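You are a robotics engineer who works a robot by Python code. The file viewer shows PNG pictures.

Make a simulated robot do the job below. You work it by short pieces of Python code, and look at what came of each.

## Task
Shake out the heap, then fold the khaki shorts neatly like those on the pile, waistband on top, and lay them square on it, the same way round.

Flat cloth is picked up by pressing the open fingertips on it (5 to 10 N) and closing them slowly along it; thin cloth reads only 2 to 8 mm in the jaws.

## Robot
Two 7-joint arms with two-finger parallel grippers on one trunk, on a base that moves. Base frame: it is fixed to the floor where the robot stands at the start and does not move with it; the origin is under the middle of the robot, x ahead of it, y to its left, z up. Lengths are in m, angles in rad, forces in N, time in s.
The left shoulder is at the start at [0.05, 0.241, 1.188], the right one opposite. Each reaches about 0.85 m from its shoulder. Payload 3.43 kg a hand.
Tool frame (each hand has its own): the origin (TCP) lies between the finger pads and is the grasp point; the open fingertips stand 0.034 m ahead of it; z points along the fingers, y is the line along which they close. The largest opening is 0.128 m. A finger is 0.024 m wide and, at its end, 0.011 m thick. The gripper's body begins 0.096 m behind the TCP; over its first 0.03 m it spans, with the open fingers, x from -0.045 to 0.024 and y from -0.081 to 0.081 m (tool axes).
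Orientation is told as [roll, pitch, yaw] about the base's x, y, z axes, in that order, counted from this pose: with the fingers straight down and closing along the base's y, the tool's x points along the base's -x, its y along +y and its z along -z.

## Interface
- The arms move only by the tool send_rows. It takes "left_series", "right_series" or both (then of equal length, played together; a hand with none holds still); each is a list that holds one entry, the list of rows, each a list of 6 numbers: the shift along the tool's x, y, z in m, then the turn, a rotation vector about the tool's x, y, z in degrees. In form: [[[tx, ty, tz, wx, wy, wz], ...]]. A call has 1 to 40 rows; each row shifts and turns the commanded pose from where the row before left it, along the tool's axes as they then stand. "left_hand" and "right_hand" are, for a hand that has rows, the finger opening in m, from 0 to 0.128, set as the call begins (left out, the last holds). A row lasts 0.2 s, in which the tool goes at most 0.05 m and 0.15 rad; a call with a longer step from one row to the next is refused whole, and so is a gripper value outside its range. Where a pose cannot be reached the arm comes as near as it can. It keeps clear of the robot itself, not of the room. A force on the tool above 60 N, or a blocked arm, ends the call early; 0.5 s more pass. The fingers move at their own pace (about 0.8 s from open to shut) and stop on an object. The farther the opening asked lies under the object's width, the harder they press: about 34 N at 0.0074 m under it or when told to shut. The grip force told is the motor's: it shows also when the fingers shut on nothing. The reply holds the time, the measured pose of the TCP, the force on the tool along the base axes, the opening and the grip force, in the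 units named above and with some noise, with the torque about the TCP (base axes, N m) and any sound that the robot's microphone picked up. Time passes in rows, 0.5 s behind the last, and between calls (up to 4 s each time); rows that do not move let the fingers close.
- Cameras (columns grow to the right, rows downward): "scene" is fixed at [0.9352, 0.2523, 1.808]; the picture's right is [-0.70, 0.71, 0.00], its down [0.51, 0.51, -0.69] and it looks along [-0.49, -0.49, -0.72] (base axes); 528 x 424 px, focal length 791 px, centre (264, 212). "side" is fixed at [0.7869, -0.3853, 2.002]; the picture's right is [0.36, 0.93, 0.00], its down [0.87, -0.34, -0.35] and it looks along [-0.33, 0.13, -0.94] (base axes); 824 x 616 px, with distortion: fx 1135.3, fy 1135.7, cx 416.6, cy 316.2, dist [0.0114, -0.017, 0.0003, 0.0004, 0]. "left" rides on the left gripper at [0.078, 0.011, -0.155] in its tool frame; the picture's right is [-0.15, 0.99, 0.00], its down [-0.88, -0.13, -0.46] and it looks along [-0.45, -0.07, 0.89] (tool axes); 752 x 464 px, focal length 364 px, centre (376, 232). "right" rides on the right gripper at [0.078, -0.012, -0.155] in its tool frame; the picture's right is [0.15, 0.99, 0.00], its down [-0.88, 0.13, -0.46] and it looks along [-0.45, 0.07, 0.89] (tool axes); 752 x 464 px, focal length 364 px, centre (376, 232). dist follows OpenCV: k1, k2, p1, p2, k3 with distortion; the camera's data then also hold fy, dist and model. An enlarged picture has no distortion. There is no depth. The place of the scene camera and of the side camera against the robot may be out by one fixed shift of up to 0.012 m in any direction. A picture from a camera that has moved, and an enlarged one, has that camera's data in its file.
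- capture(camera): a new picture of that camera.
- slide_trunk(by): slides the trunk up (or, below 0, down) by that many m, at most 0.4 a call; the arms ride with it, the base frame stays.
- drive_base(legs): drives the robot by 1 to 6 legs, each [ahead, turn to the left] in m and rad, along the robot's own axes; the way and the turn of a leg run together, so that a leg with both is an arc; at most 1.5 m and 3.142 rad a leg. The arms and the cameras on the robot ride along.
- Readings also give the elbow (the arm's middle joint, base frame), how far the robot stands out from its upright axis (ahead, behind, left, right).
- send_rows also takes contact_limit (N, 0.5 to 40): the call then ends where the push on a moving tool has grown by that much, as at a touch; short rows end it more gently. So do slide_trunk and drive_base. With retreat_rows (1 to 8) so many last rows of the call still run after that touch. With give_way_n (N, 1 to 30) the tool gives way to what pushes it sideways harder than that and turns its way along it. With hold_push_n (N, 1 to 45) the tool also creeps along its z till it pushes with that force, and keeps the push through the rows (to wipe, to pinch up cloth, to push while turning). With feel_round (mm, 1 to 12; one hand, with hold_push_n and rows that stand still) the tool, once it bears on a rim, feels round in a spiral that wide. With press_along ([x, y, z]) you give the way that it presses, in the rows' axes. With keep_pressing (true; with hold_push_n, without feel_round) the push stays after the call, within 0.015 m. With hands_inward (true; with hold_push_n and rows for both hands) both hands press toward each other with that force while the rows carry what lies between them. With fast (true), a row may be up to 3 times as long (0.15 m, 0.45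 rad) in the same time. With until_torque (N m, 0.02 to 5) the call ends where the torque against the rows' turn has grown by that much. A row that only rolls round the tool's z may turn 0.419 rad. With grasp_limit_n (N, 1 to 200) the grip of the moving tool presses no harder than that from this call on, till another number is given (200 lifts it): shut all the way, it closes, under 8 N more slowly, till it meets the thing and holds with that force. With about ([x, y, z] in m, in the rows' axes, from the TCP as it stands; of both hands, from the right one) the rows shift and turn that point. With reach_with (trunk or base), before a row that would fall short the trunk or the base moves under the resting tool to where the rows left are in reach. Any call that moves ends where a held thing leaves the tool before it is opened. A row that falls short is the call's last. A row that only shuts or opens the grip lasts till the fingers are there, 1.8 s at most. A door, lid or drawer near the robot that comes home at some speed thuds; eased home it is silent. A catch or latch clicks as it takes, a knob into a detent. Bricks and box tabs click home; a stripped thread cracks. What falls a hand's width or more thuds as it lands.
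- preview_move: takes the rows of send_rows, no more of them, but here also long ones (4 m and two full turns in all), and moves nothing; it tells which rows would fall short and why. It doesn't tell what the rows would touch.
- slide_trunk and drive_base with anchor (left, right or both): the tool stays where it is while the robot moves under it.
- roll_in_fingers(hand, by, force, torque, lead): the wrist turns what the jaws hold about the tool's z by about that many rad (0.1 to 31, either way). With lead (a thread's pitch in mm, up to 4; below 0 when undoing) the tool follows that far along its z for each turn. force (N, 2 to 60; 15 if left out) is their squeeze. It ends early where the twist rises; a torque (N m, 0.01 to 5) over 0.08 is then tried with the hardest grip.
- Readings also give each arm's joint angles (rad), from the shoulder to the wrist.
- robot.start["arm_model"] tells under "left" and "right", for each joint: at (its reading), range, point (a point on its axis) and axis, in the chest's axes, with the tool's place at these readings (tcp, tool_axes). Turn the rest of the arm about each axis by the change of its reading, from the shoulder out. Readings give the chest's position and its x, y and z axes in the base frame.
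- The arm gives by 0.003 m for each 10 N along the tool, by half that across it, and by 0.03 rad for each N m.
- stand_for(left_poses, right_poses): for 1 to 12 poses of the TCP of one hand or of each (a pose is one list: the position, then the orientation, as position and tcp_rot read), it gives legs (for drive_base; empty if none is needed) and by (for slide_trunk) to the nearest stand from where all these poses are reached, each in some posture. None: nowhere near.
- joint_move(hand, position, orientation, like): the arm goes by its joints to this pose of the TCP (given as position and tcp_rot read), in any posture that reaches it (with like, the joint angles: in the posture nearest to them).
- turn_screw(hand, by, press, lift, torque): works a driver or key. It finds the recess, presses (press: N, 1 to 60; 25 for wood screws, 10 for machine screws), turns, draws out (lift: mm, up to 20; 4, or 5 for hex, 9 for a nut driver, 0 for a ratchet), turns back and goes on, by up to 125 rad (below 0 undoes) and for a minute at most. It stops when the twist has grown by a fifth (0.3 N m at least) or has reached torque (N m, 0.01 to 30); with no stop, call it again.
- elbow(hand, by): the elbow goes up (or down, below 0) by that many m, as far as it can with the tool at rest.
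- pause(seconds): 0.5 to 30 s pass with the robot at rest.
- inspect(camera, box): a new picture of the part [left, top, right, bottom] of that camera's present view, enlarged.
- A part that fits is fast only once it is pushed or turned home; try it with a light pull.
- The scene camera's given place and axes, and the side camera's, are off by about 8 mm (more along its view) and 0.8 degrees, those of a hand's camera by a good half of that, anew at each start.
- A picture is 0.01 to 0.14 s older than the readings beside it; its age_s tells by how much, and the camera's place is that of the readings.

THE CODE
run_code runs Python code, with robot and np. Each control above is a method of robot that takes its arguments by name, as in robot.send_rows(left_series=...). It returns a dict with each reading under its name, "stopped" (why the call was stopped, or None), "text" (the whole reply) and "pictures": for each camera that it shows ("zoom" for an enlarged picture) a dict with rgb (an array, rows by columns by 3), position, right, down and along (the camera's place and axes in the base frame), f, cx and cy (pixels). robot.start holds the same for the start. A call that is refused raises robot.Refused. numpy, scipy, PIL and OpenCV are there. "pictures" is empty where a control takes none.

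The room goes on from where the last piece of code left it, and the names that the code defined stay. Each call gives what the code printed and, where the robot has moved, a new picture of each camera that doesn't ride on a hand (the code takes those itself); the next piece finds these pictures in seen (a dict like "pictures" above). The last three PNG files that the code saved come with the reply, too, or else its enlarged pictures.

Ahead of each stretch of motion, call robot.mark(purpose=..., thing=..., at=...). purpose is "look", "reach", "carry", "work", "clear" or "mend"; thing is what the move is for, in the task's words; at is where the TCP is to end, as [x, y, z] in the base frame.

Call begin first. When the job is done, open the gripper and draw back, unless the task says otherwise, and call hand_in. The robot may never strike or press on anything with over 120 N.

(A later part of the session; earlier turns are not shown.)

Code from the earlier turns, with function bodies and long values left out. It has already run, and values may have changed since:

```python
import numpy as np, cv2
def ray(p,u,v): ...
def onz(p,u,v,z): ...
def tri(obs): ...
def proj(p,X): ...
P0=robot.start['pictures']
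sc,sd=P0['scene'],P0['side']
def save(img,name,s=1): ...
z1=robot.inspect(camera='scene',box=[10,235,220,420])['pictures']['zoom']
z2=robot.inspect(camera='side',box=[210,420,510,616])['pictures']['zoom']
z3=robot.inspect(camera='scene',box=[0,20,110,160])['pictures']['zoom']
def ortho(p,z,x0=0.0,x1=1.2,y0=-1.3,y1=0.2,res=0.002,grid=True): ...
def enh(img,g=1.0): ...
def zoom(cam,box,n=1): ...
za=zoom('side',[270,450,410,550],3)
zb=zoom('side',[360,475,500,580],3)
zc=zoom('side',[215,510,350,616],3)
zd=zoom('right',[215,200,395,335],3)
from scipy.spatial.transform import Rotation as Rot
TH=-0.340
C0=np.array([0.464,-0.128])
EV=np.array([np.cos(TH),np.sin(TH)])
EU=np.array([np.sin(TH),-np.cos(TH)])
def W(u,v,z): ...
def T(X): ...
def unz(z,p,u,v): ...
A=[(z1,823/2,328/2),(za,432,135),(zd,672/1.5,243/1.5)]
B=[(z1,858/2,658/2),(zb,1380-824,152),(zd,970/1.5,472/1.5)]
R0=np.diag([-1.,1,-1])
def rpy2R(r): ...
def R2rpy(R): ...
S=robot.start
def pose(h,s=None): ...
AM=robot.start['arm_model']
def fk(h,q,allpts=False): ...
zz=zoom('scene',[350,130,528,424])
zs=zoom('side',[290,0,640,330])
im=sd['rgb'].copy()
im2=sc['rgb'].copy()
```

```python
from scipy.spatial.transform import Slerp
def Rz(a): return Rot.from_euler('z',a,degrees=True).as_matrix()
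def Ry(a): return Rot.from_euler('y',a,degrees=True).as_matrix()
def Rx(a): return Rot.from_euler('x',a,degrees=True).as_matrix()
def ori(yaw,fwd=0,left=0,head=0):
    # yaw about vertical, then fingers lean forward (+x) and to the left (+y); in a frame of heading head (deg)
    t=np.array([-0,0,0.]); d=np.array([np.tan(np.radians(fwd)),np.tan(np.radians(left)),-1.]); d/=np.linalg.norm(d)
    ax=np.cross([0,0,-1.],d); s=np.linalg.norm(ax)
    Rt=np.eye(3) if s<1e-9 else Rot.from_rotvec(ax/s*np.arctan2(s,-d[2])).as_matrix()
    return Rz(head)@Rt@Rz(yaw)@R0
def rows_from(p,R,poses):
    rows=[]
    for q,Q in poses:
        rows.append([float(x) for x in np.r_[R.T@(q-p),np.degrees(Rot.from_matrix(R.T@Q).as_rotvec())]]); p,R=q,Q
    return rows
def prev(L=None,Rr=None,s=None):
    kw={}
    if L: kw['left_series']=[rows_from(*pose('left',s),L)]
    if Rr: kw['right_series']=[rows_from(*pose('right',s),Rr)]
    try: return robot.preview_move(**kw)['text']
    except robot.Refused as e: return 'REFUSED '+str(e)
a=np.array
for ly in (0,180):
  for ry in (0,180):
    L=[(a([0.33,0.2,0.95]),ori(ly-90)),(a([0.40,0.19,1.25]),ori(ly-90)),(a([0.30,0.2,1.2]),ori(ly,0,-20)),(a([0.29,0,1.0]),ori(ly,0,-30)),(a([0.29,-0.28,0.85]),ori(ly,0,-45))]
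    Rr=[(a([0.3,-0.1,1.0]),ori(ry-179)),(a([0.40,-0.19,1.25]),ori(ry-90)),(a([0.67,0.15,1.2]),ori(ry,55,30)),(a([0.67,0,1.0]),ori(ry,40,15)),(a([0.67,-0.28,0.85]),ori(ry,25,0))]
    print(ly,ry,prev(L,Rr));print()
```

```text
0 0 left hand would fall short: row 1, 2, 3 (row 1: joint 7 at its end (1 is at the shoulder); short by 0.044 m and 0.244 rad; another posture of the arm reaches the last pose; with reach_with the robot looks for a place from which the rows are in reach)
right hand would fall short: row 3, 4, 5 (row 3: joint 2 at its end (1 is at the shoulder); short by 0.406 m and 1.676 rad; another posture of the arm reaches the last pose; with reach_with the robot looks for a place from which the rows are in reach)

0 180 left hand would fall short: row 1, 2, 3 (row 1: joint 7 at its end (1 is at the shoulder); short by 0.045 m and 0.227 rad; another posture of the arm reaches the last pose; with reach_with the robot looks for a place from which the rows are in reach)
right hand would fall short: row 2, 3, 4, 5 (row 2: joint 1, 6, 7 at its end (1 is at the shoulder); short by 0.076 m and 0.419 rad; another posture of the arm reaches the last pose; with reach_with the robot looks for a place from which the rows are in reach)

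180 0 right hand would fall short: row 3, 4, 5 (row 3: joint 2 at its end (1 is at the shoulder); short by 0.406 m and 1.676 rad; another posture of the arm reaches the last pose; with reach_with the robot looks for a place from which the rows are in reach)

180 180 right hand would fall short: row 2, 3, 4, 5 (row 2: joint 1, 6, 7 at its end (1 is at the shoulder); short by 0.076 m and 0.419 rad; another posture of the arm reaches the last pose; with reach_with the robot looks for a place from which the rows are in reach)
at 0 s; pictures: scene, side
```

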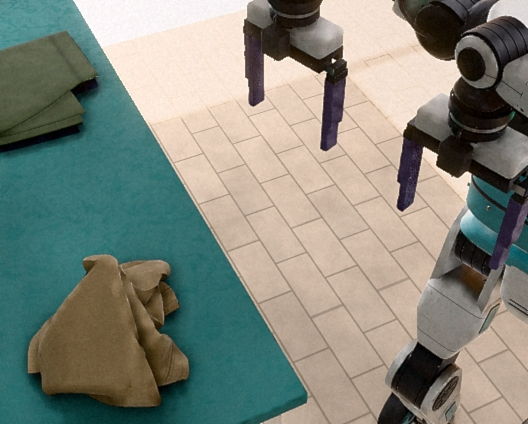

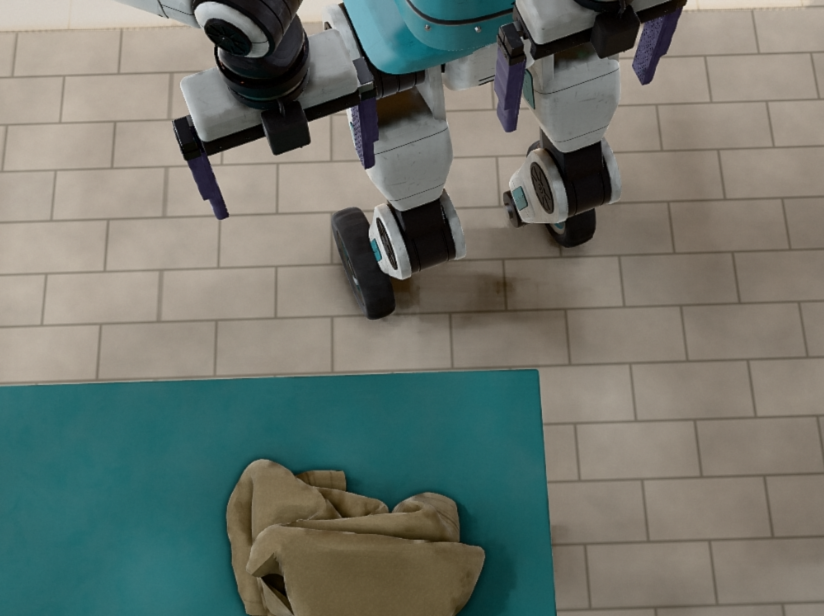

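```python
from scipy.optimize import least_squares
def ik(h,p,R,q0,wq=0.02,zc=1.188):
    rg=np.array(AM[h]['range']);lo,hi=rg[:,0]+0.02,rg[:,1]-0.02
    q0=np.clip(q0,lo+1e-4,hi-1e-4)
    def f(q):
        P,Q=fk(h,q)
        return np.r_[(P-(p-[0,0,zc]))*10,Rot.from_matrix(Q@R.T).as_rotvec()*3,wq*(q-q0)]
    r=least_squares(f,q0,bounds=(lo,hi),max_nfev=60)
    P,Q,pts=fk(h,r.x,True)
    return r.x,np.linalg.norm(P-(p-[0,0,zc])),np.linalg.norm(Rot.from_matrix(Q@R.T).as_rotvec()),pts+[0,0,zc]
def interp(p,R,q,Q,n):
    sl=Slerp([0,1],Rot.from_matrix([R,Q]))
    return [(p+(q-p)*t,sl(t).as_matrix()) for t in np.arange(1,n+1)/n]
def track(h,way,q0,p,R,n=5,zc=1.188):
    q=np.array(q0)
    for w in way:
        for pp,RR in interp(p,R,*w,n): q,e,er,pts=ik(h,pp,RR,q,zc=zc)
        p,R=w
        print(h,p,'q',np.round(q,2),'err %.3f %.2f'%(e,er),'elb',np.round(pts[3],2),'wr',np.round(pts[5],2))
    return q
Rr=[(a([0.3,-0.1,1.0]),ori(-90)),(a([0.32,0.07,0.84]),ori(-179)),(a([0.40,-0.19,1.25]),ori(-90,45)),(a([0.67,0.15,1.2]),ori(0,55,30)),(a([0.67,0,1.0]),ori(0,40,15)),(a([0.67,-0.28,0.85]),ori(0,25,0))]
L=[(a([0.33,0.2,0.84]),ori(90)),(a([0.33,0.3,0.9]),ori(90)),(a([0.40,0.19,1.25]),ori(90,45)),(a([0.30,0.2,1.2]),ori(180,0,-20)),(a([0.29,0,1.0]),ori(180,0,-30)),(a([0.29,-0.28,0.85]),ori(180,0,-45))]
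track('right',Rr,S['right_joint angles'],*pose('right'));track('left',L,S['left_joint angles'],*pose('left'))
for k in range(1,7): print(k,prev(L[:k],Rr[:k]))
```

```text
right [ 0.3 -0.1  1. ] q [-1.13  2.55  1.33  2.29 -1.29  1.34  0.05] err 0.003 0.01 elb [ 0.29 -0.4   1.3 ] wr [ 0.3  -0.1   1.24]
right [0.32 0.07 0.84] q [-1.13  2.55  0.94  2.32 -1.57  0.77  1.6 ] err 0.161 0.29 elb [ 0.3  -0.4   1.29] wr [ 0.31 -0.14  1.14]
right [ 0.4  -0.19  1.25] q [-0.88  2.23  1.8   2.26 -1.52  1.72 -0.23] err 0.000 0.00 elb [ 0.21 -0.47  1.32] wr [ 0.23 -0.19  1.42]
right [0.67 0.15 1.2 ] q [-1.13  2.55  1.38  1.82 -2.09  0.67 -1.63] err 0.168 0.26 elb [ 0.29 -0.4   1.3 ] wr [ 0.42 -0.13  1.3 ]
right [0.67 0.   1.  ] q [-1.13  2.55  1.02  1.78 -1.96  0.61 -1.71] err 0.110 0.16 elb [ 0.3  -0.4   1.29] wr [ 0.46 -0.17  1.2 ]
right [ 0.67 -0.28  0.85] q [-1.13  2.55  0.51  1.49 -1.45  0.44 -2.31] err 0.065 0.07 elb [ 0.29 -0.41  1.28] wr [ 0.51 -0.31  1.1 ]
left [0.33 0.2  0.84] q [ 1.56  0.9  -1.99  2.23 -1.85  1.24 -0.19] err 0.000 0.00 elb [0.26 0.47 1.18] wr [0.33 0.2  1.08]
left [0.33 0.3  0.9 ] q [ 1.74  1.29 -1.96  2.28 -1.68  1.37 -0.58] err 0.000 0.00 elb [0.15 0.53 1.2 ] wr [0.33 0.3  1.14]
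left [0.4  0.19 1.25] q [ 2.37  0.92 -1.47  2.26 -1.49  1.66 -0.23] err 0.000 0.00 elb [0.19 0.48 1.34] wr [0.23 0.19 1.42]
left [0.3 0.2 1.2] q [ 2.38  1.13 -1.64  2.08 -0.75  1.65  1.11] err 0.000 0.00 elb [0.15 0.51 1.3 ] wr [0.3  0.28 1.42]
left [0.29 0.   1.  ] q [ 1.98  0.63 -1.9   2.36 -1.45  0.76  1.68] err 0.000 0.00 elb [0.29 0.41 1.29] wr [0.29 0.12 1.2 ]
left [ 0.29 -0.28  0.85] q [ 1.36 -0.19 -1.94  1.56 -2.17  0.51  2.09] err 0.000 0.00 elb [0.34 0.17 1.12] wr [ 0.29 -0.11  1.02]
1 every row is in reach
2 right hand would fall short: row 2 (row 2: joint 1, 2 at its end (1 is at the shoulder); short by 0.233 m and 1.536 rad; no clear posture reaches the last pose from here; it does with the base 0.1 m ahead and 0.0 to the left; it does with the tool turned by [-0.192, 0.175, 0.0] rad about the base axes; with reach_with the robot looks for a place from which the rows are in reach)
3 right hand would fall short: row 2, 3 (row 2: joint 1, 2 at its end (1 is at the shoulder); short by 0.233 m and 1.536 rad; another posture of the arm reaches the last pose; with reach_with the robot looks for a place from which the rows are in reach)
4 right hand would fall short: row 2, 3, 4 (row 2: joint 1, 2 at its end (1 is at the shoulder); short by 0.233 m and 1.536 rad; another posture of the arm reaches the last pose; with reach_with the robot looks for a place from which the rows are in reach)
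5 right hand would fall short: row 2, 3, 4, 5 (row 2: joint 1, 2 at its end (1 is at the shoulder); short by 0.233 m and 1.536 rad; another posture of the arm reaches the last pose; with reach_with the robot looks for a place from which the rows are in reach)
6 right hand would fall short: row 2, 3, 4, 5, 6 (row 2: joint 1, 2 at its end (1 is at the shoulder); short by 0.233 m and 1.536 rad; another posture of the arm reaches the last pose; with reach_with the robot looks for a place from which the rows are in reach)
at 0 s; pictures: scene, side
```

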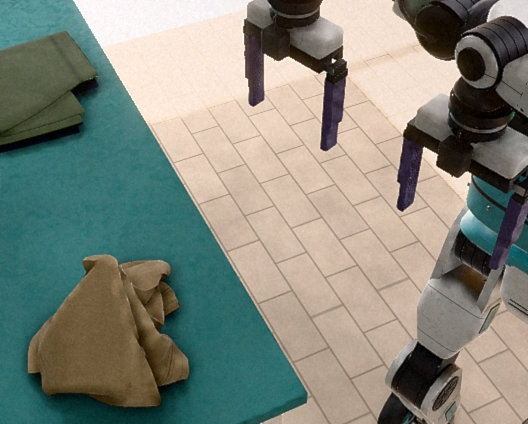

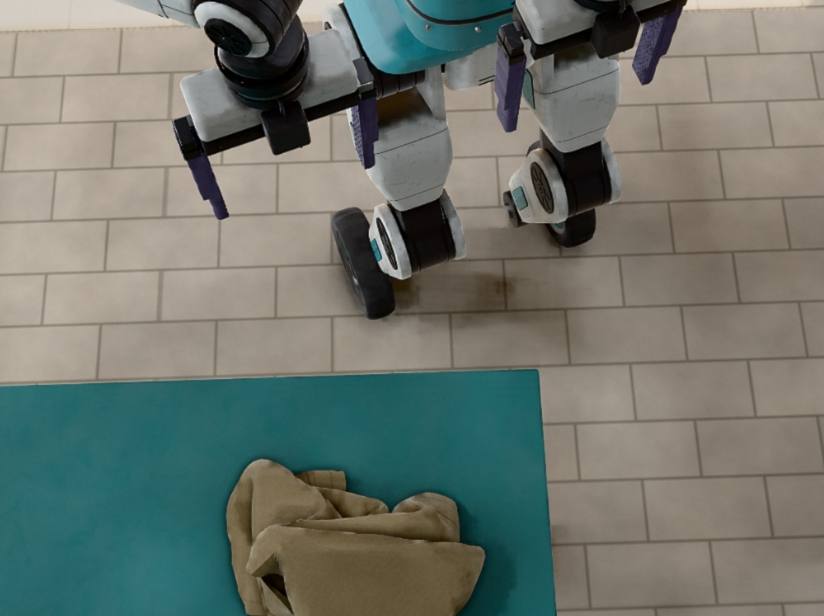

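```python
for u,v in ((30,30),(400,20),(800,8)): print(T(onz(sd,u,v,0)))
def simdrive(b,legs,n=30):
    x,y,h=b;out=[]
    for s,t in legs:
        for i in range(n):
            x+=s/n*np.cos(h+t/n/2);y+=s/n*np.sin(h+t/n/2);h+=t/n;out.append((x,y,h))
    return np.array(out)
def body(path,pt):
    c,s=np.cos(path[:,2]),np.sin(path[:,2])
    P=np.c_[path[:,0]+c*pt[0]-s*pt[1],path[:,1]+s*pt[0]+c*pt[1]]-C0
    return np.c_[P@EU,P@EV]
b0=S['robot x, y, heading'];goal=W(0.28,-0.20,0)[:2]
for A_ in (1.3,1.45,1.6):
  for s1 in (0.08,0.12,0.16):
    f=lambda x: simdrive(b0,[(s1,-A_),(x[0],0),(x[1],A_+TH-b0[2])])[-1,:2]-goal
    x=least_squares(f,[0.1,0.1]).x
    legs=[(s1,-A_),(x[0],0),(x[1],A_+TH-b0[2])];pa=simdrive(b0,legs)
    dl=min(np.linalg.norm(body(pa,p)-[0.061,0.037],axis=1).min() for p in [(0.13,0.23),(0,0.23),(-0.13,0.23),(0.18,0.17),(0.18,0.06)])
    print(np.round(legs,3).tolist(),'elbow v',body(pa,(0.05,-0.61))[:,1].min().round(3),'rear',body(pa,(-0.28,-0.2))[:,1].min().round(3),'leg',dl.round(3))
```

```text
[ 0.8938 -1.0262  0.    ]
[ 0.1238 -1.0263  0.    ]
[-0.7148 -1.0283  0.    ]
[[0.08, -1.3], [0.215, 0.0], [0.101, 0.962]] elbow v -0.881 rear -0.772 leg 0.075
[[0.12, -1.3], [0.228, 0.0], [0.05, 0.962]] elbow v -0.845 rear -0.749 leg 0.07
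[[0.16, -1.3], [0.242, 0.0], [-0.001, 0.962]] elbow v -0.81 rear -0.729 leg 0.058
[[0.08, -1.45], [0.136, 0.0], [0.188, 1.112]] elbow v -0.937 rear -0.777 leg 0.075
[[0.12, -1.45], [0.148, 0.0], [0.139, 1.112]] elbow v -0.903 rear -0.756 leg 0.075
[[0.16, -1.45], [0.16, 0.0], [0.091, 1.112]] elbow v -0.869 rear -0.737 leg 0.075
[[0.08, -1.6], [0.075, 0.0], [0.255, 1.262]] elbow v -0.981 rear -0.781 leg 0.075
[[0.12, -1.6], [0.085, 0.0], [0.209, 1.262]] elbow v -0.949 rear -0.761 leg 0.075
[[0.16, -1.6], [0.095, 0.0], [0.162, 1.262]] elbow v -0.917 rear -0.744 leg 0.075
at 0 s; pictures: none, as the robot has not moved
```

```python
def show(s):
    print('stopped',s.get('stopped'),'t',s['time'],'base',s['robot x, y, heading'],T(np.r_[s['robot x, y, heading'][:2],0])[:2],'chest',s['chest position'])
    for h in ('left','right'):
        print(h,'T',T(s[h+'_position']),'rot',np.round(np.degrees(s[h+'_tcp_rot']),1),'F',s[h+'_contact_force'],'w',s[h+'_gripper_width'],'g',s[h+'_finger_force'],'q',s[h+'_joint angles'])
def cap(c): return robot.capture(camera=c)['pictures'][c]
robot.mark(purpose='reach',thing='heap (khaki shorts)',at=W(0.2,0.11,1.1).tolist())
S=robot.drive_base(legs=[[0.12,-1.45],[0.148,0.0],[0.139,1.112]])
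show(S);print(S['text'])
P1={c:cap(c) for c in ('left','right','scene','side')}
print(P1['scene']['position'])
save(P1['left']['rgb'],'l.png');save(P1['right']['rgb'],'r.png',1.5)
```

```text
stopped None t 7.8 base [0.1829, -0.3229, -0.342] [ 0.2775 -0.2   ] chest [0.1815, -0.3235, 1.188]
left T [0.3304 0.0992 1.1131] rot [ -0.1   0.  -19.7] F [-0.2, 1.0, 1.3] w 0.1281 g 0.0 q [1.976, 0.08, -1.414, 1.772, -1.136, 1.662, -1.396]
right T [0.6085 0.0916 1.1259] rot [  0.    0.  -19.8] F [0.6, -1.2, 0.4] w 0.1281 g 0.1 q [-0.042, 1.951, 0.529, 2.201, -0.977, 1.702, -2.36]
time: 7.8
left_position: [0.4473, -0.4726, 1.1131]
left_tcp_rot: [-0.002, 0.0, -0.344]
left_contact_force: [-0.2, 1.0, 1.3]
left_torque: [-0.3, 0.0, -0.06]
left_gripper_width: 0.1281
left_finger_force: 0.0
left_joint angles: [1.976, 0.08, -1.414, 1.772, -1.136, 1.662, -1.396]
left_elbow: [0.58, -0.205, 1.313]
right_position: [0.3474, -0.7322, 1.1259]
right_tcp_rot: [0.0, 0.0, -0.345]
right_contact_force: [0.6, -1.2, 0.4]
right_torque: [0.28, 0.07, -0.12]
right_gripper_width: 0.1281
right_finger_force: 0.1
right_joint angles: [-0.042, 1.951, 0.529, 2.201, -0.977, 1.702, -2.36]
right_elbow: [0.072, -0.842, 1.312]
trunk travel left (down, up): [-0.359, 0.042]
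robot x, y, heading: [0.1829, -0.3229, -0.342]
stands out: [0.4, 0.28, 0.3, 0.6]
chest position: [0.1815, -0.3235, 1.188]
chest axes: [[0.9413, -0.3377, 0.0001], [0.3377, 0.9413, 0.0001], [-0.0002, -0.0001, 1.0]]
[0.9352 0.2523 1.808 ]
at 8 s; pictures: scene, side, l.png, r.png
```

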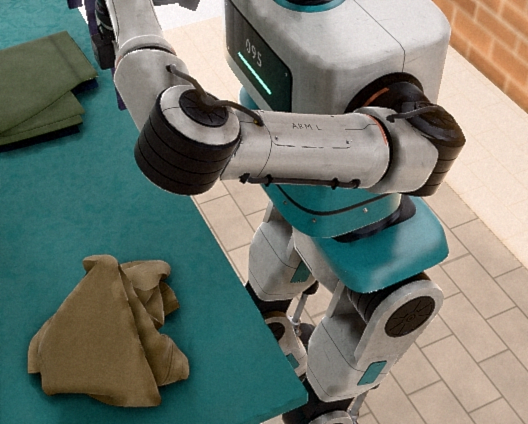

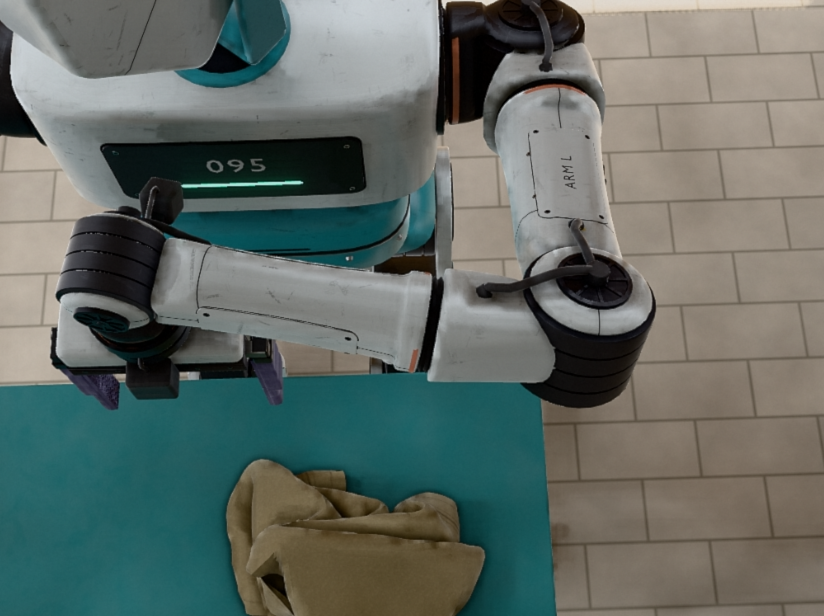

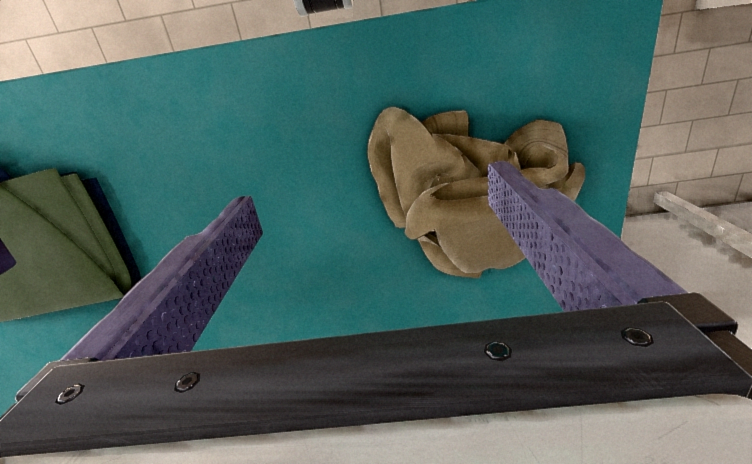

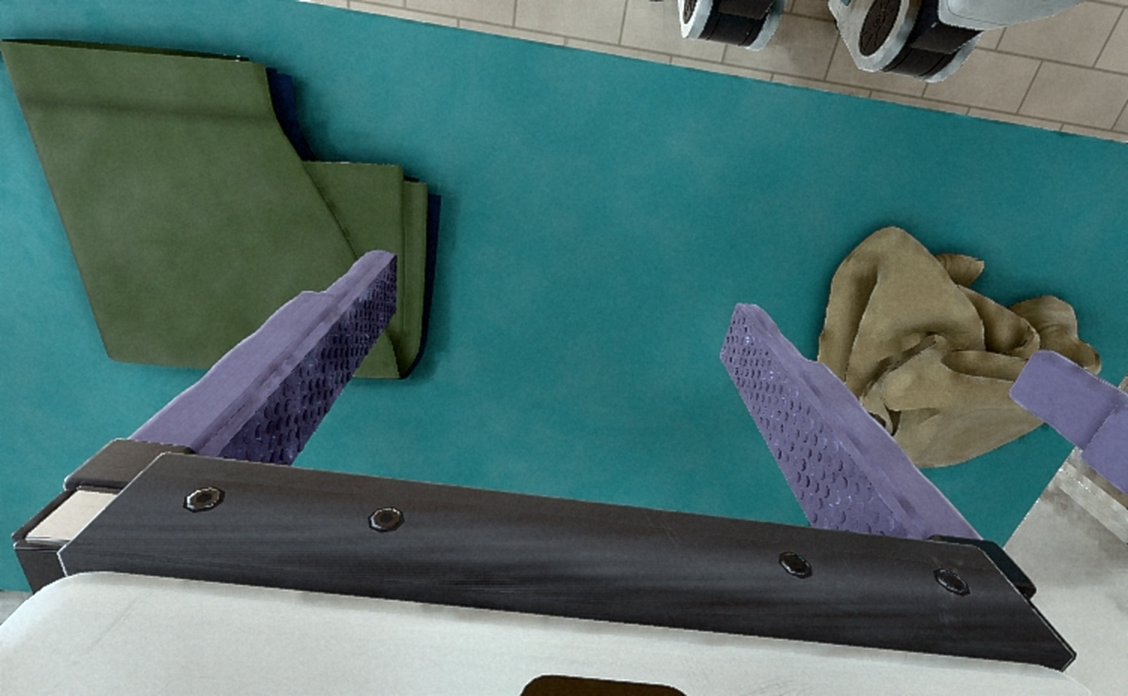

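```python
def orthoT(p,z,u0=-0.1,u1=1.15,v0=-0.08,v1=0.75,res=0.0015,grid=0.1):
    us=np.arange(u0,u1,res);vs=np.arange(v1,v0,-res)
    V,U=np.meshgrid(vs,us,indexing='ij')
    P=np.concatenate([C0+U[...,None]*EU+V[...,None]*EV,np.full(U.shape+(1,),z)],-1)
    uv=proj(p,P).astype(np.float32)
    im=cv2.remap(p['rgb'],uv[...,0]-0.5,uv[...,1]-0.5,cv2.INTER_CUBIC)
    im[((P-p['position'])@p['along'])<0.01]=0
    im=np.ascontiguousarray(im)
    if grid:
        ov=im.copy()
        for v in np.arange(np.ceil(v0/grid)*grid,v1,grid):
            r=int(round((v1-v)/res));cv2.line(ov,(0,r),(im.shape[1],r),(255,255,0),1)
        for u in np.arange(np.ceil(u0/grid)*grid,u1,grid):
            c=int(round((u-u0)/res));cv2.line(ov,(c,0),(c,im.shape[0]),(255,255,0),1)
        im=cv2.addWeighted(ov,0.3,im,0.7,0)
        for v in np.arange(np.ceil(v0/grid)*grid,v1,grid):
            cv2.putText(im,'%.2f'%v,(2,int(round((v1-v)/res))-2),0,0.4,(255,255,255),1)
        for u in np.arange(np.ceil(u0/grid)*grid,u1,grid):
            cv2.putText(im,'%.2f'%u,(int(round((u-u0)/res))+2,12),0,0.4,(255,255,255),1)
    return im
save(np.vstack([orthoT(P1['right'],0.80),orthoT(P1['left'],0.80)]),'a.png')
zpR=zoom('right',[0,10,310,270],3); zpL=zoom('left',[0,150,200,335],3)
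save(enh(zpR['rgb'],0.7),'b.png',1.8);save(enh(zpL['rgb'],0.7),'c.png',1.8)
```

```text
at 8 s; pictures: a.png, b.png, c.png
```

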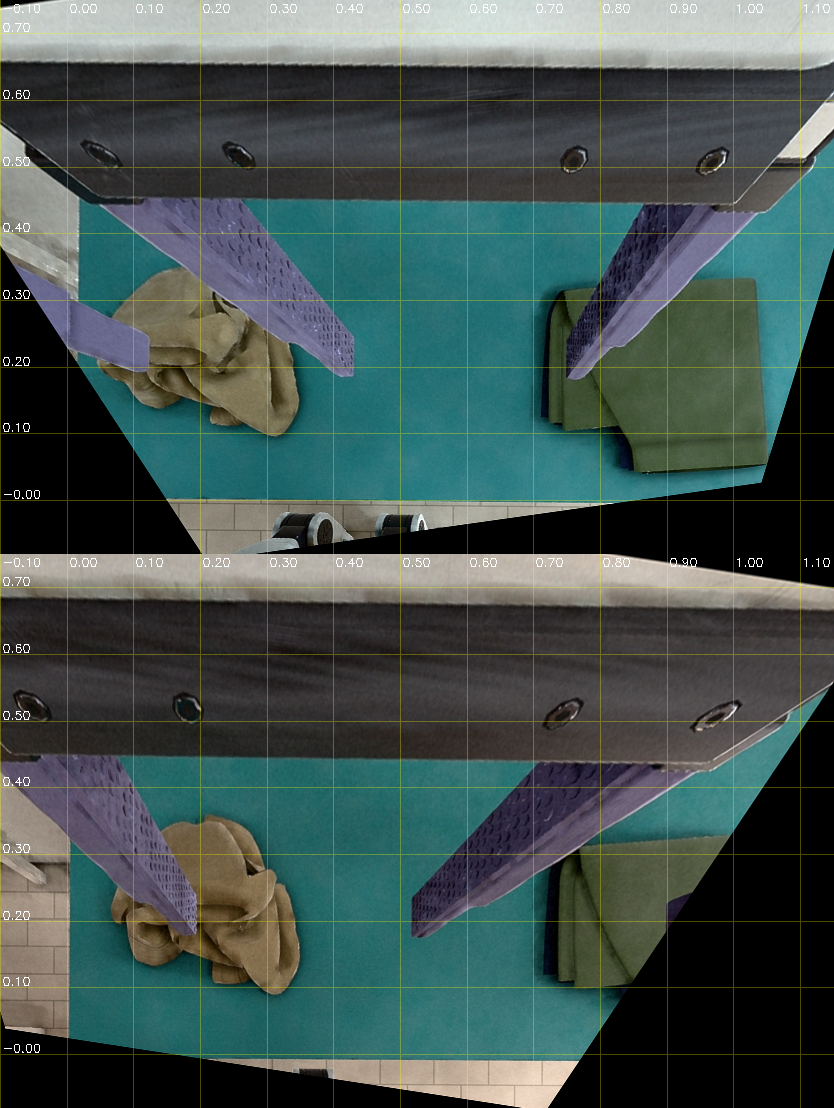

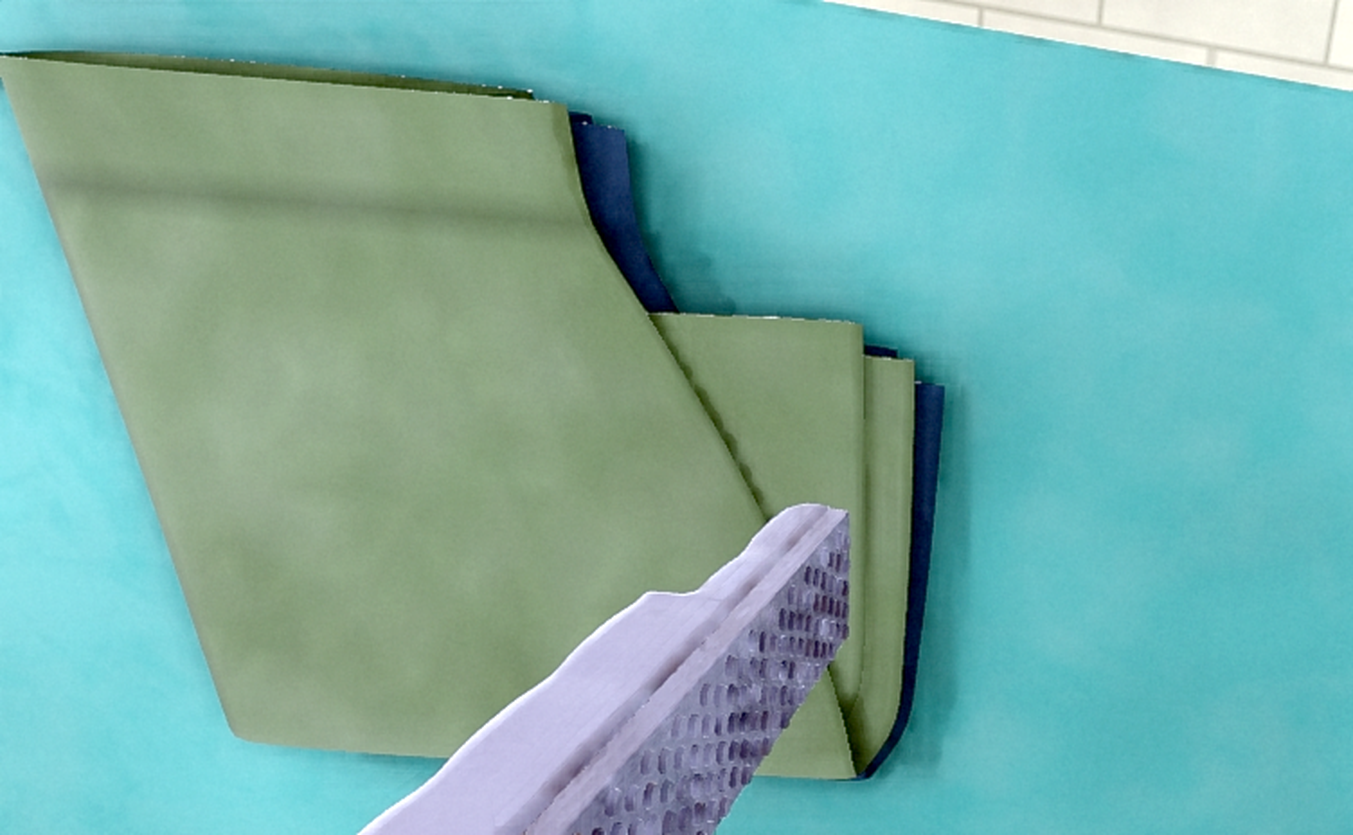

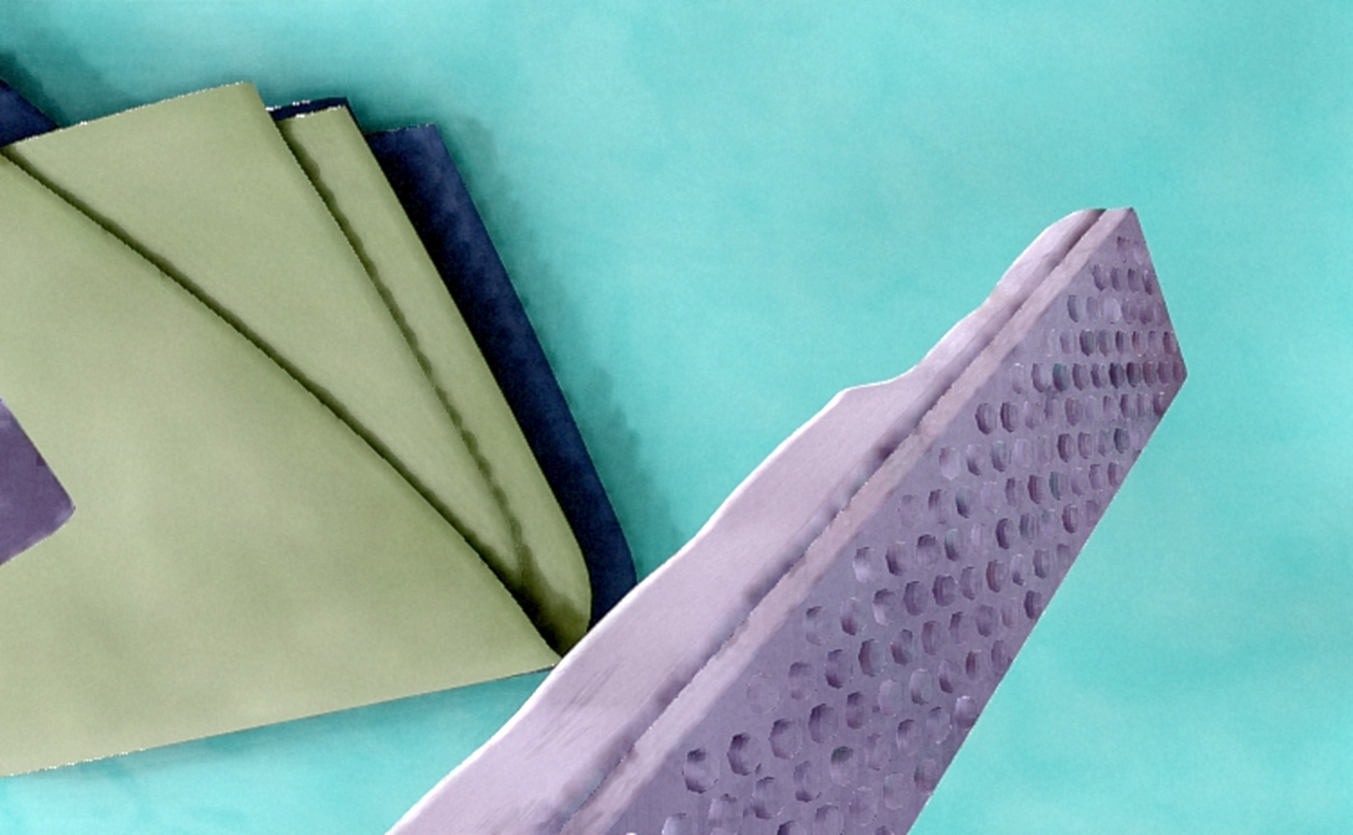

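```python
pts=dict(wr=[(zpR,0,57),(z3,400,62)],wl=[(zpR,567,103),(z3,596,338)],leg1=[(zpR,862,323),(zpL,250,82),(z3,515,562)],leg2=[(zpR,913,360),(zpL,345,105),(z3,500,615)],navy=[(zpR,944,386),(zpL,435,124),(z3,484,680)],farl=[(zpR,858,778),(zpL,560,662)])
for k,o in pts.items():
    oo=[(p,u/(2 if p is z3 else 1.8),v/(2 if p is z3 else 1.8)) for p,u,v in o]
    X,e=tri(oo);print(k,T(X),np.round(e,4), T(tri(oo[:2])[0]))
for z in (0.82,0.83,0.84):
    print(z,[T(onz(zpR,u/1.8,v/1.8,z))[:2].round(3).tolist() for u,v in ((0,57),(567,103),(858,778),(235,737),(862,323),(913,360))])
zf=zoom('right',[0,340,100,440]); save(zf['rgb'],'a.png')
print(T(onz(P1['right'],5,396,0.8)))
zA=zoom('left',[400,95,600,215],3); save(enh(zA['rgb']),'b.png',1.8)
zB=zoom('right',[590,150,752,270],3); save(enh(zB['rgb']),'c.png',1.8)
```

```text
wr [1.0394 0.0551 0.8129] [0.0011 0.0011] [1.0394 0.0551 0.8129]
wl [0.844  0.042  0.8145] [0.0009 0.0009] [0.844  0.042  0.8145]
leg1 [0.7419 0.1004 0.8151] [0.0024 0.0055 0.0035] [0.7368 0.0972 0.8263]
leg2 [0.7231 0.112  0.8107] [0.0027 0.0056 0.0033] [0.7187 0.1087 0.8214]
navy [0.7135 0.1238 0.795 ] [0.0026 0.0051 0.0029] [0.7096 0.1208 0.8055]
farl [0.7351 0.2904 0.8353] [0.0013 0.0013] [0.7351 0.2904 0.8353]
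0.82 [[1.032, 0.054], [0.841, 0.041], [0.739, 0.301], [1.015, 0.319], [0.739, 0.101], [0.719, 0.112]]
0.83 [[1.023, 0.053], [0.836, 0.04], [0.737, 0.295], [1.006, 0.312], [0.736, 0.099], [0.717, 0.11]]
0.84 [[1.014, 0.052], [0.831, 0.04], [0.734, 0.289], [0.998, 0.305], [0.733, 0.097], [0.715, 0.108]]
[1.2424 0.7068 0.8   ]
at 8 s; pictures: a.png, b.png, c.png
```

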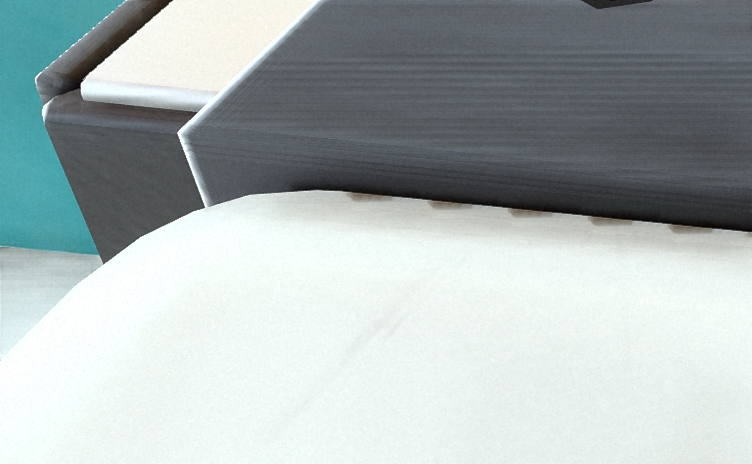

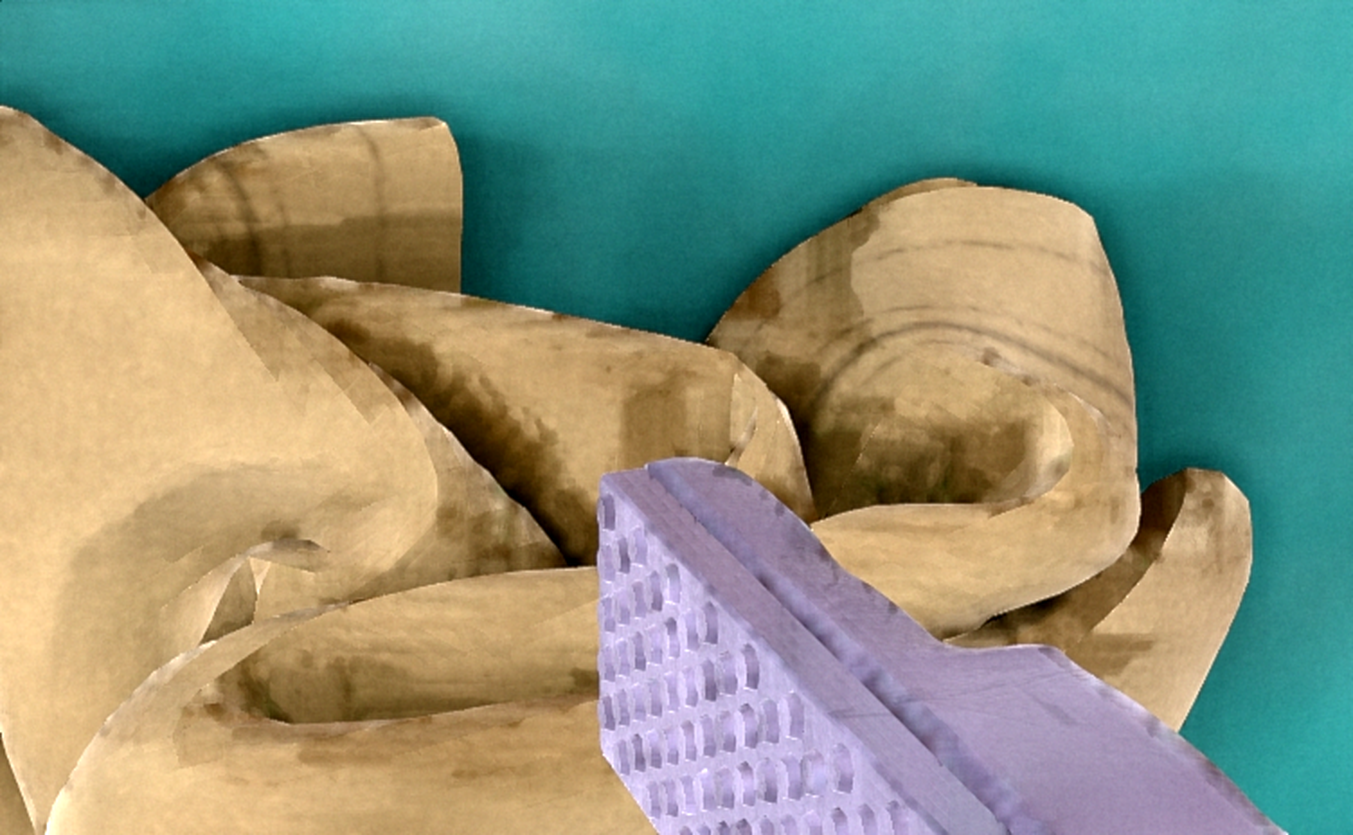

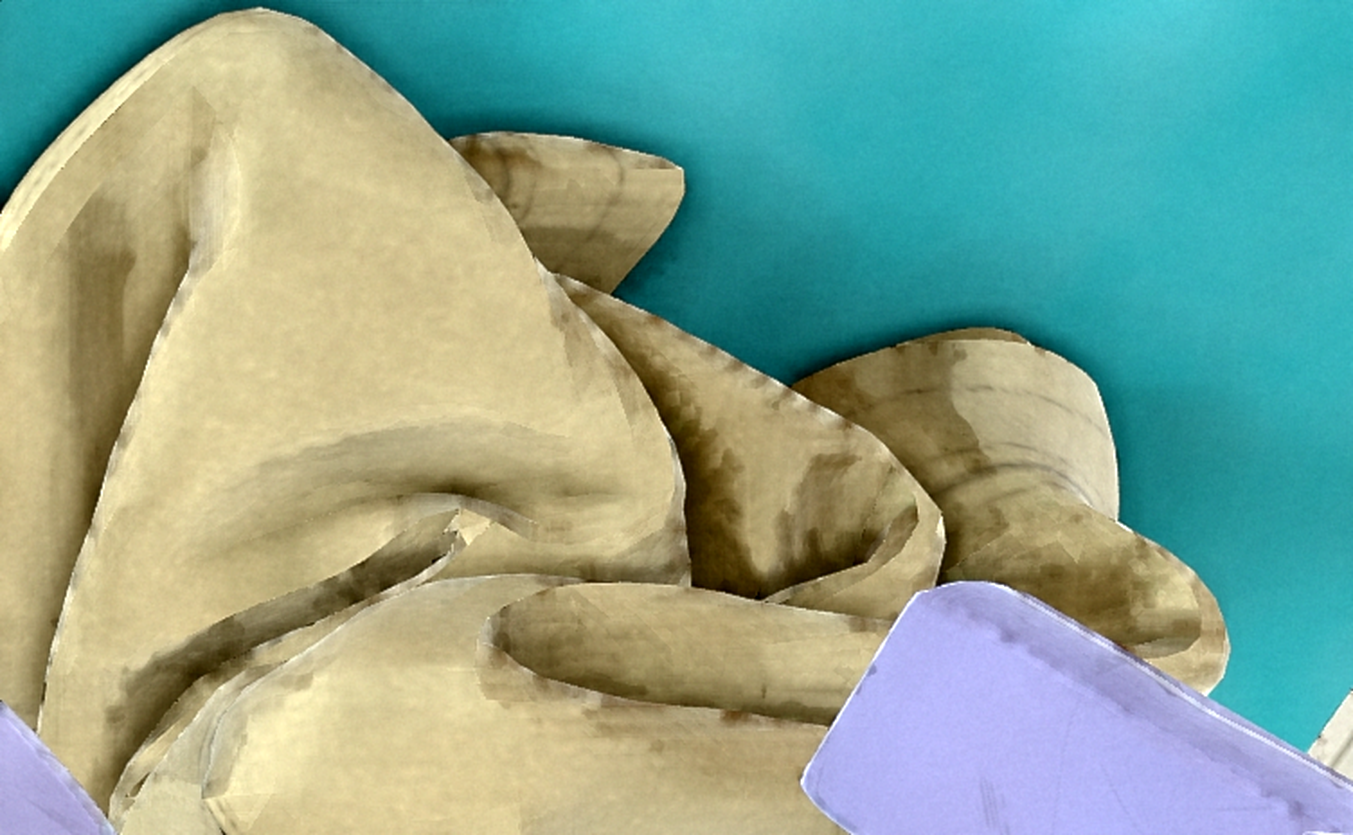

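```python
pts=dict(A=[(zA,443/1.8,122/1.8),(zB,683/1.8,168/1.8),(zd,672/1.5,243/1.5),(za,432,135),(z1,823/2,328/2)],
 Aedge=[(zA,461/1.8,290/1.8)],
 Aseam=[(zA,222/1.8,153/1.8),(zB,497/1.8,133/1.8),(zd,500/1.5,187/1.5),(za,215,140)],
 B=[(zA,1090/1.8,213/1.8),(zB,1098/1.8,380/1.8),(zd,970/1.5,472/1.5),(zb,556,152),(z1,858/2,658/2)],
 Bseam=[(zA,1135/1.8,398/1.8),(zd,925/1.5,598/1.5),(zb,582,315)],
 Bpeek=[(zA,975/1.8,184/1.8),(zB,1030/1.8,342/1.8),(zd,928/1.5,433/1.5)],
 tip=[(zA,1200/1.8,468/1.8),(zd,950/1.5,613/1.5),(z1,735/2,775/2)])
for k,o in pts.items():
    if len(o)>1:
        X,e=tri(o);print(k,T(X),np.round(e,4),'hand only',T(tri(o[:3])[0]))
    else: print(k,T(onz(*o[0],0.8)))
q1=zoom('scene',[130,255,200,325],4);q2=zoom('scene',[135,320,205,390],4)
save(np.hstack([enh(q1['rgb']),enh(q2['rgb'])]),'a.png',1.5)
save(np.hstack([orthoT(p,0.80,0.0,0.4,0.05,0.35,0.0006,0.05) for p in (zA,z2)]),'b.png')
```

```text
A [0.2176 0.1112 0.802 ] [0.0043 0.0039 0.0049 0.0131 0.0054] hand only [0.2219 0.1107 0.804 ]
Aedge [0.2186 0.1398 0.8   ]
Aseam [0.2596 0.1121 0.8022] [0.0046 0.0012 0.0149 0.0154] hand only [0.2692 0.1074 0.8177]
B [0.0977 0.1472 0.7914] [0.0019 0.0035 0.0053 0.0116 0.005 ] hand only [0.1019 0.1471 0.7927]
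Bseam [0.0922 0.1819 0.8082] [0.005  0.0088 0.0089] hand only [0.0922 0.1819 0.8082]
Bpeek [0.1221 0.1396 0.7935] [0.0033 0.0024 0.0011] hand only [0.1221 0.1396 0.7935]
tip [0.0793 0.1973 0.7969] [0.0027 0.0044 0.0022] hand only [0.0793 0.1973 0.7969]
at 8 s; pictures: a.png, b.png
```

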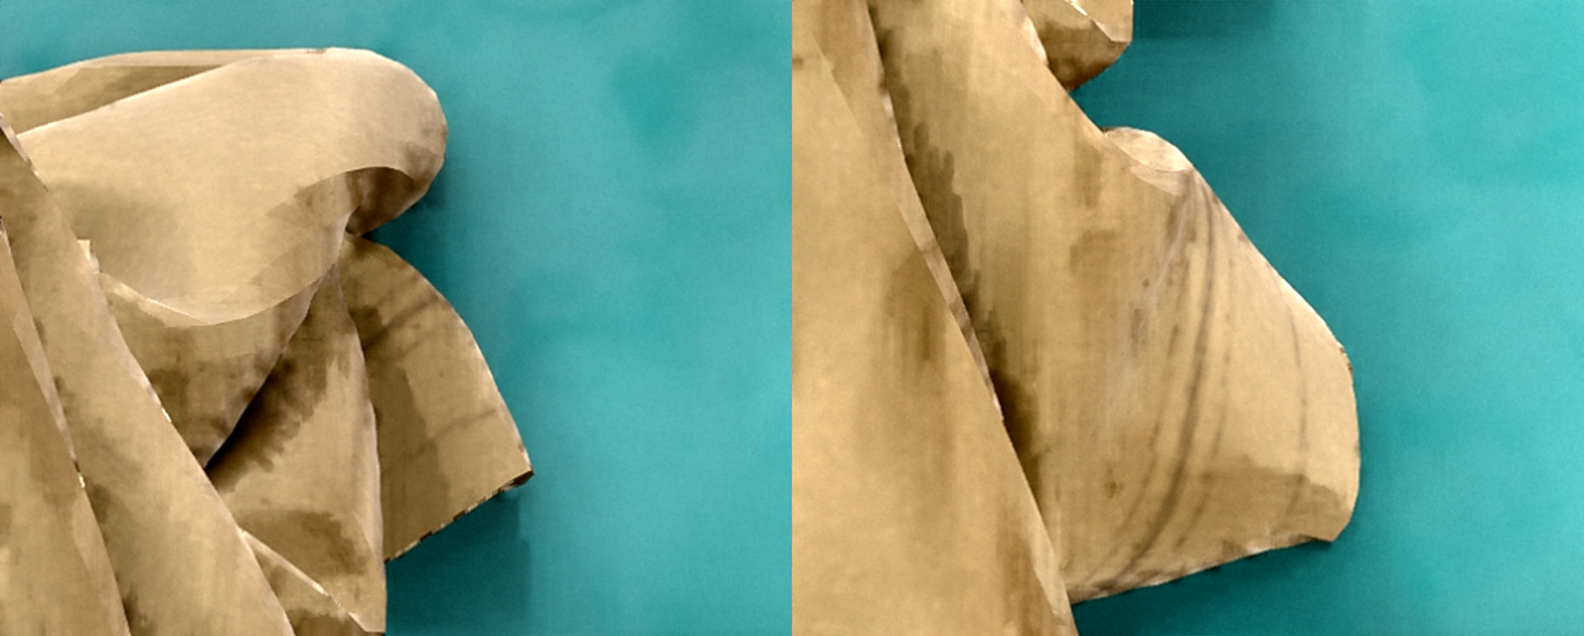

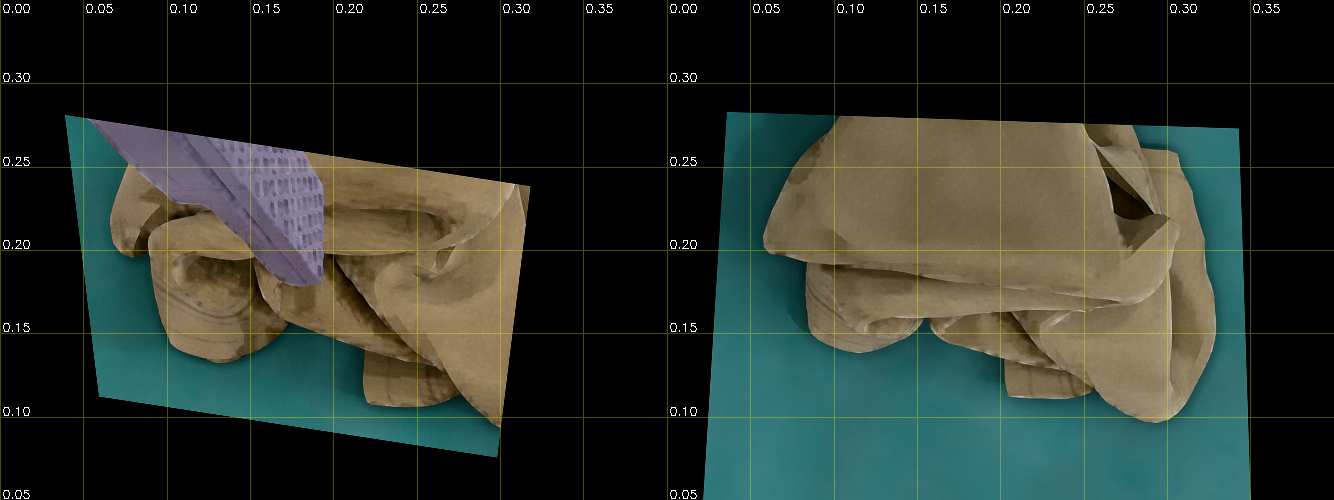

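```python
def toRobot(p,R,s=None):
    s=s or S
    c=np.array(s['chest position']);A_=np.array(s['chest axes']).T
    h=s['robot x, y, heading'][2];A_=Rz(np.degrees(h))
    return A_.T@(p-[c[0],c[1],0]),A_.T@R
HD=np.degrees(TH)
def O(yaw,fwd=0,left=0): return ori(yaw,fwd,left,HD)
def trk(h,way,q0=None,s=None,zc=None,start=None):
    s=s or S
    w=[toRobot(p,R,s) for p,R in way]
    st=toRobot(*(start or pose(h,s)),s)
    return track(h,w,q0 if q0 is not None else s[h+'_joint angles'],*st,zc=zc or s['chest position'][2])
p,R=toRobot(W(0.30,0.12,1.0),O(-180))
sols=[]
rng=np.random.default_rng(0)
for seed in ([1.56,0.9,1.99,2.23,1.85,1.24,0],[1.56,0.9,1.99,2.23,-1.3,-1.24,0],[1.56,0.9,1.99,2.23,-1.85,1.24,0],[1.56,0.9,-1.99,2.23,1.85,1.24,0]):
  for j7 in (-2,0,2):
    s_=np.array(seed,float);s_[6]=j7
    q,e,er,pts=ik('right',p,R,s_);print(np.round(q,2),round(e,3),round(er,2),pts[3].round(2))
```

```text
[ 2.6  -0.38  2.55  2.42  1.21  1.15 -1.4 ] 0.2 0.47 [ 0.21 -0.14  1.43]
[2.95 2.55 2.12 2.49 2.84 1.46 1.12] 0.222 0.59 [ 0.01 -0.4   0.92]
[ 2.95  0.93  2.55  2.49  2.84 -0.22  2.61] 0.254 0.61 [ 0.1  -0.5   1.36]
[ 2.6  -0.38  2.55  2.42 -1.93 -1.15  1.74] 0.2 0.47 [ 0.21 -0.14  1.43]
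[ 2.6  -0.38  2.55  2.42 -1.93 -1.15  1.74] 0.2 0.47 [ 0.21 -0.14  1.43]
[ 2.6  -0.38  2.55  2.42 -1.93 -1.15  1.74] 0.2 0.47 [ 0.21 -0.14  1.43]
[ 1.02 -0.38  2.55  2.49 -2.84  1.99 -2.38] 0.397 0.8 [ 0.29 -0.14  1.02]
[ 2.6  -0.38  2.55  2.41  1.21  1.15 -1.4 ] 0.2 0.47 [ 0.21 -0.14  1.43]
[ 2.6  -0.38  2.55  2.42 -1.93 -1.15  1.74] 0.2 0.47 [ 0.21 -0.14  1.43]
[ 2.42  0.1  -2.19  2.04  2.31 -0.89 -1.76] 0.0 0.0 [ 0.26 -0.26  1.41]
[-0.23 -0.38 -0.76  2.38  2.5   1.99  0.24] 0.109 0.38 [ 0.   -0.11  0.91]
[ 2.26  0.39 -2.55  1.9   2.84 -0.67  2.98] 0.087 0.78 [ 0.28 -0.35  1.36]
at 8 s; pictures: none, as the robot has not moved
```

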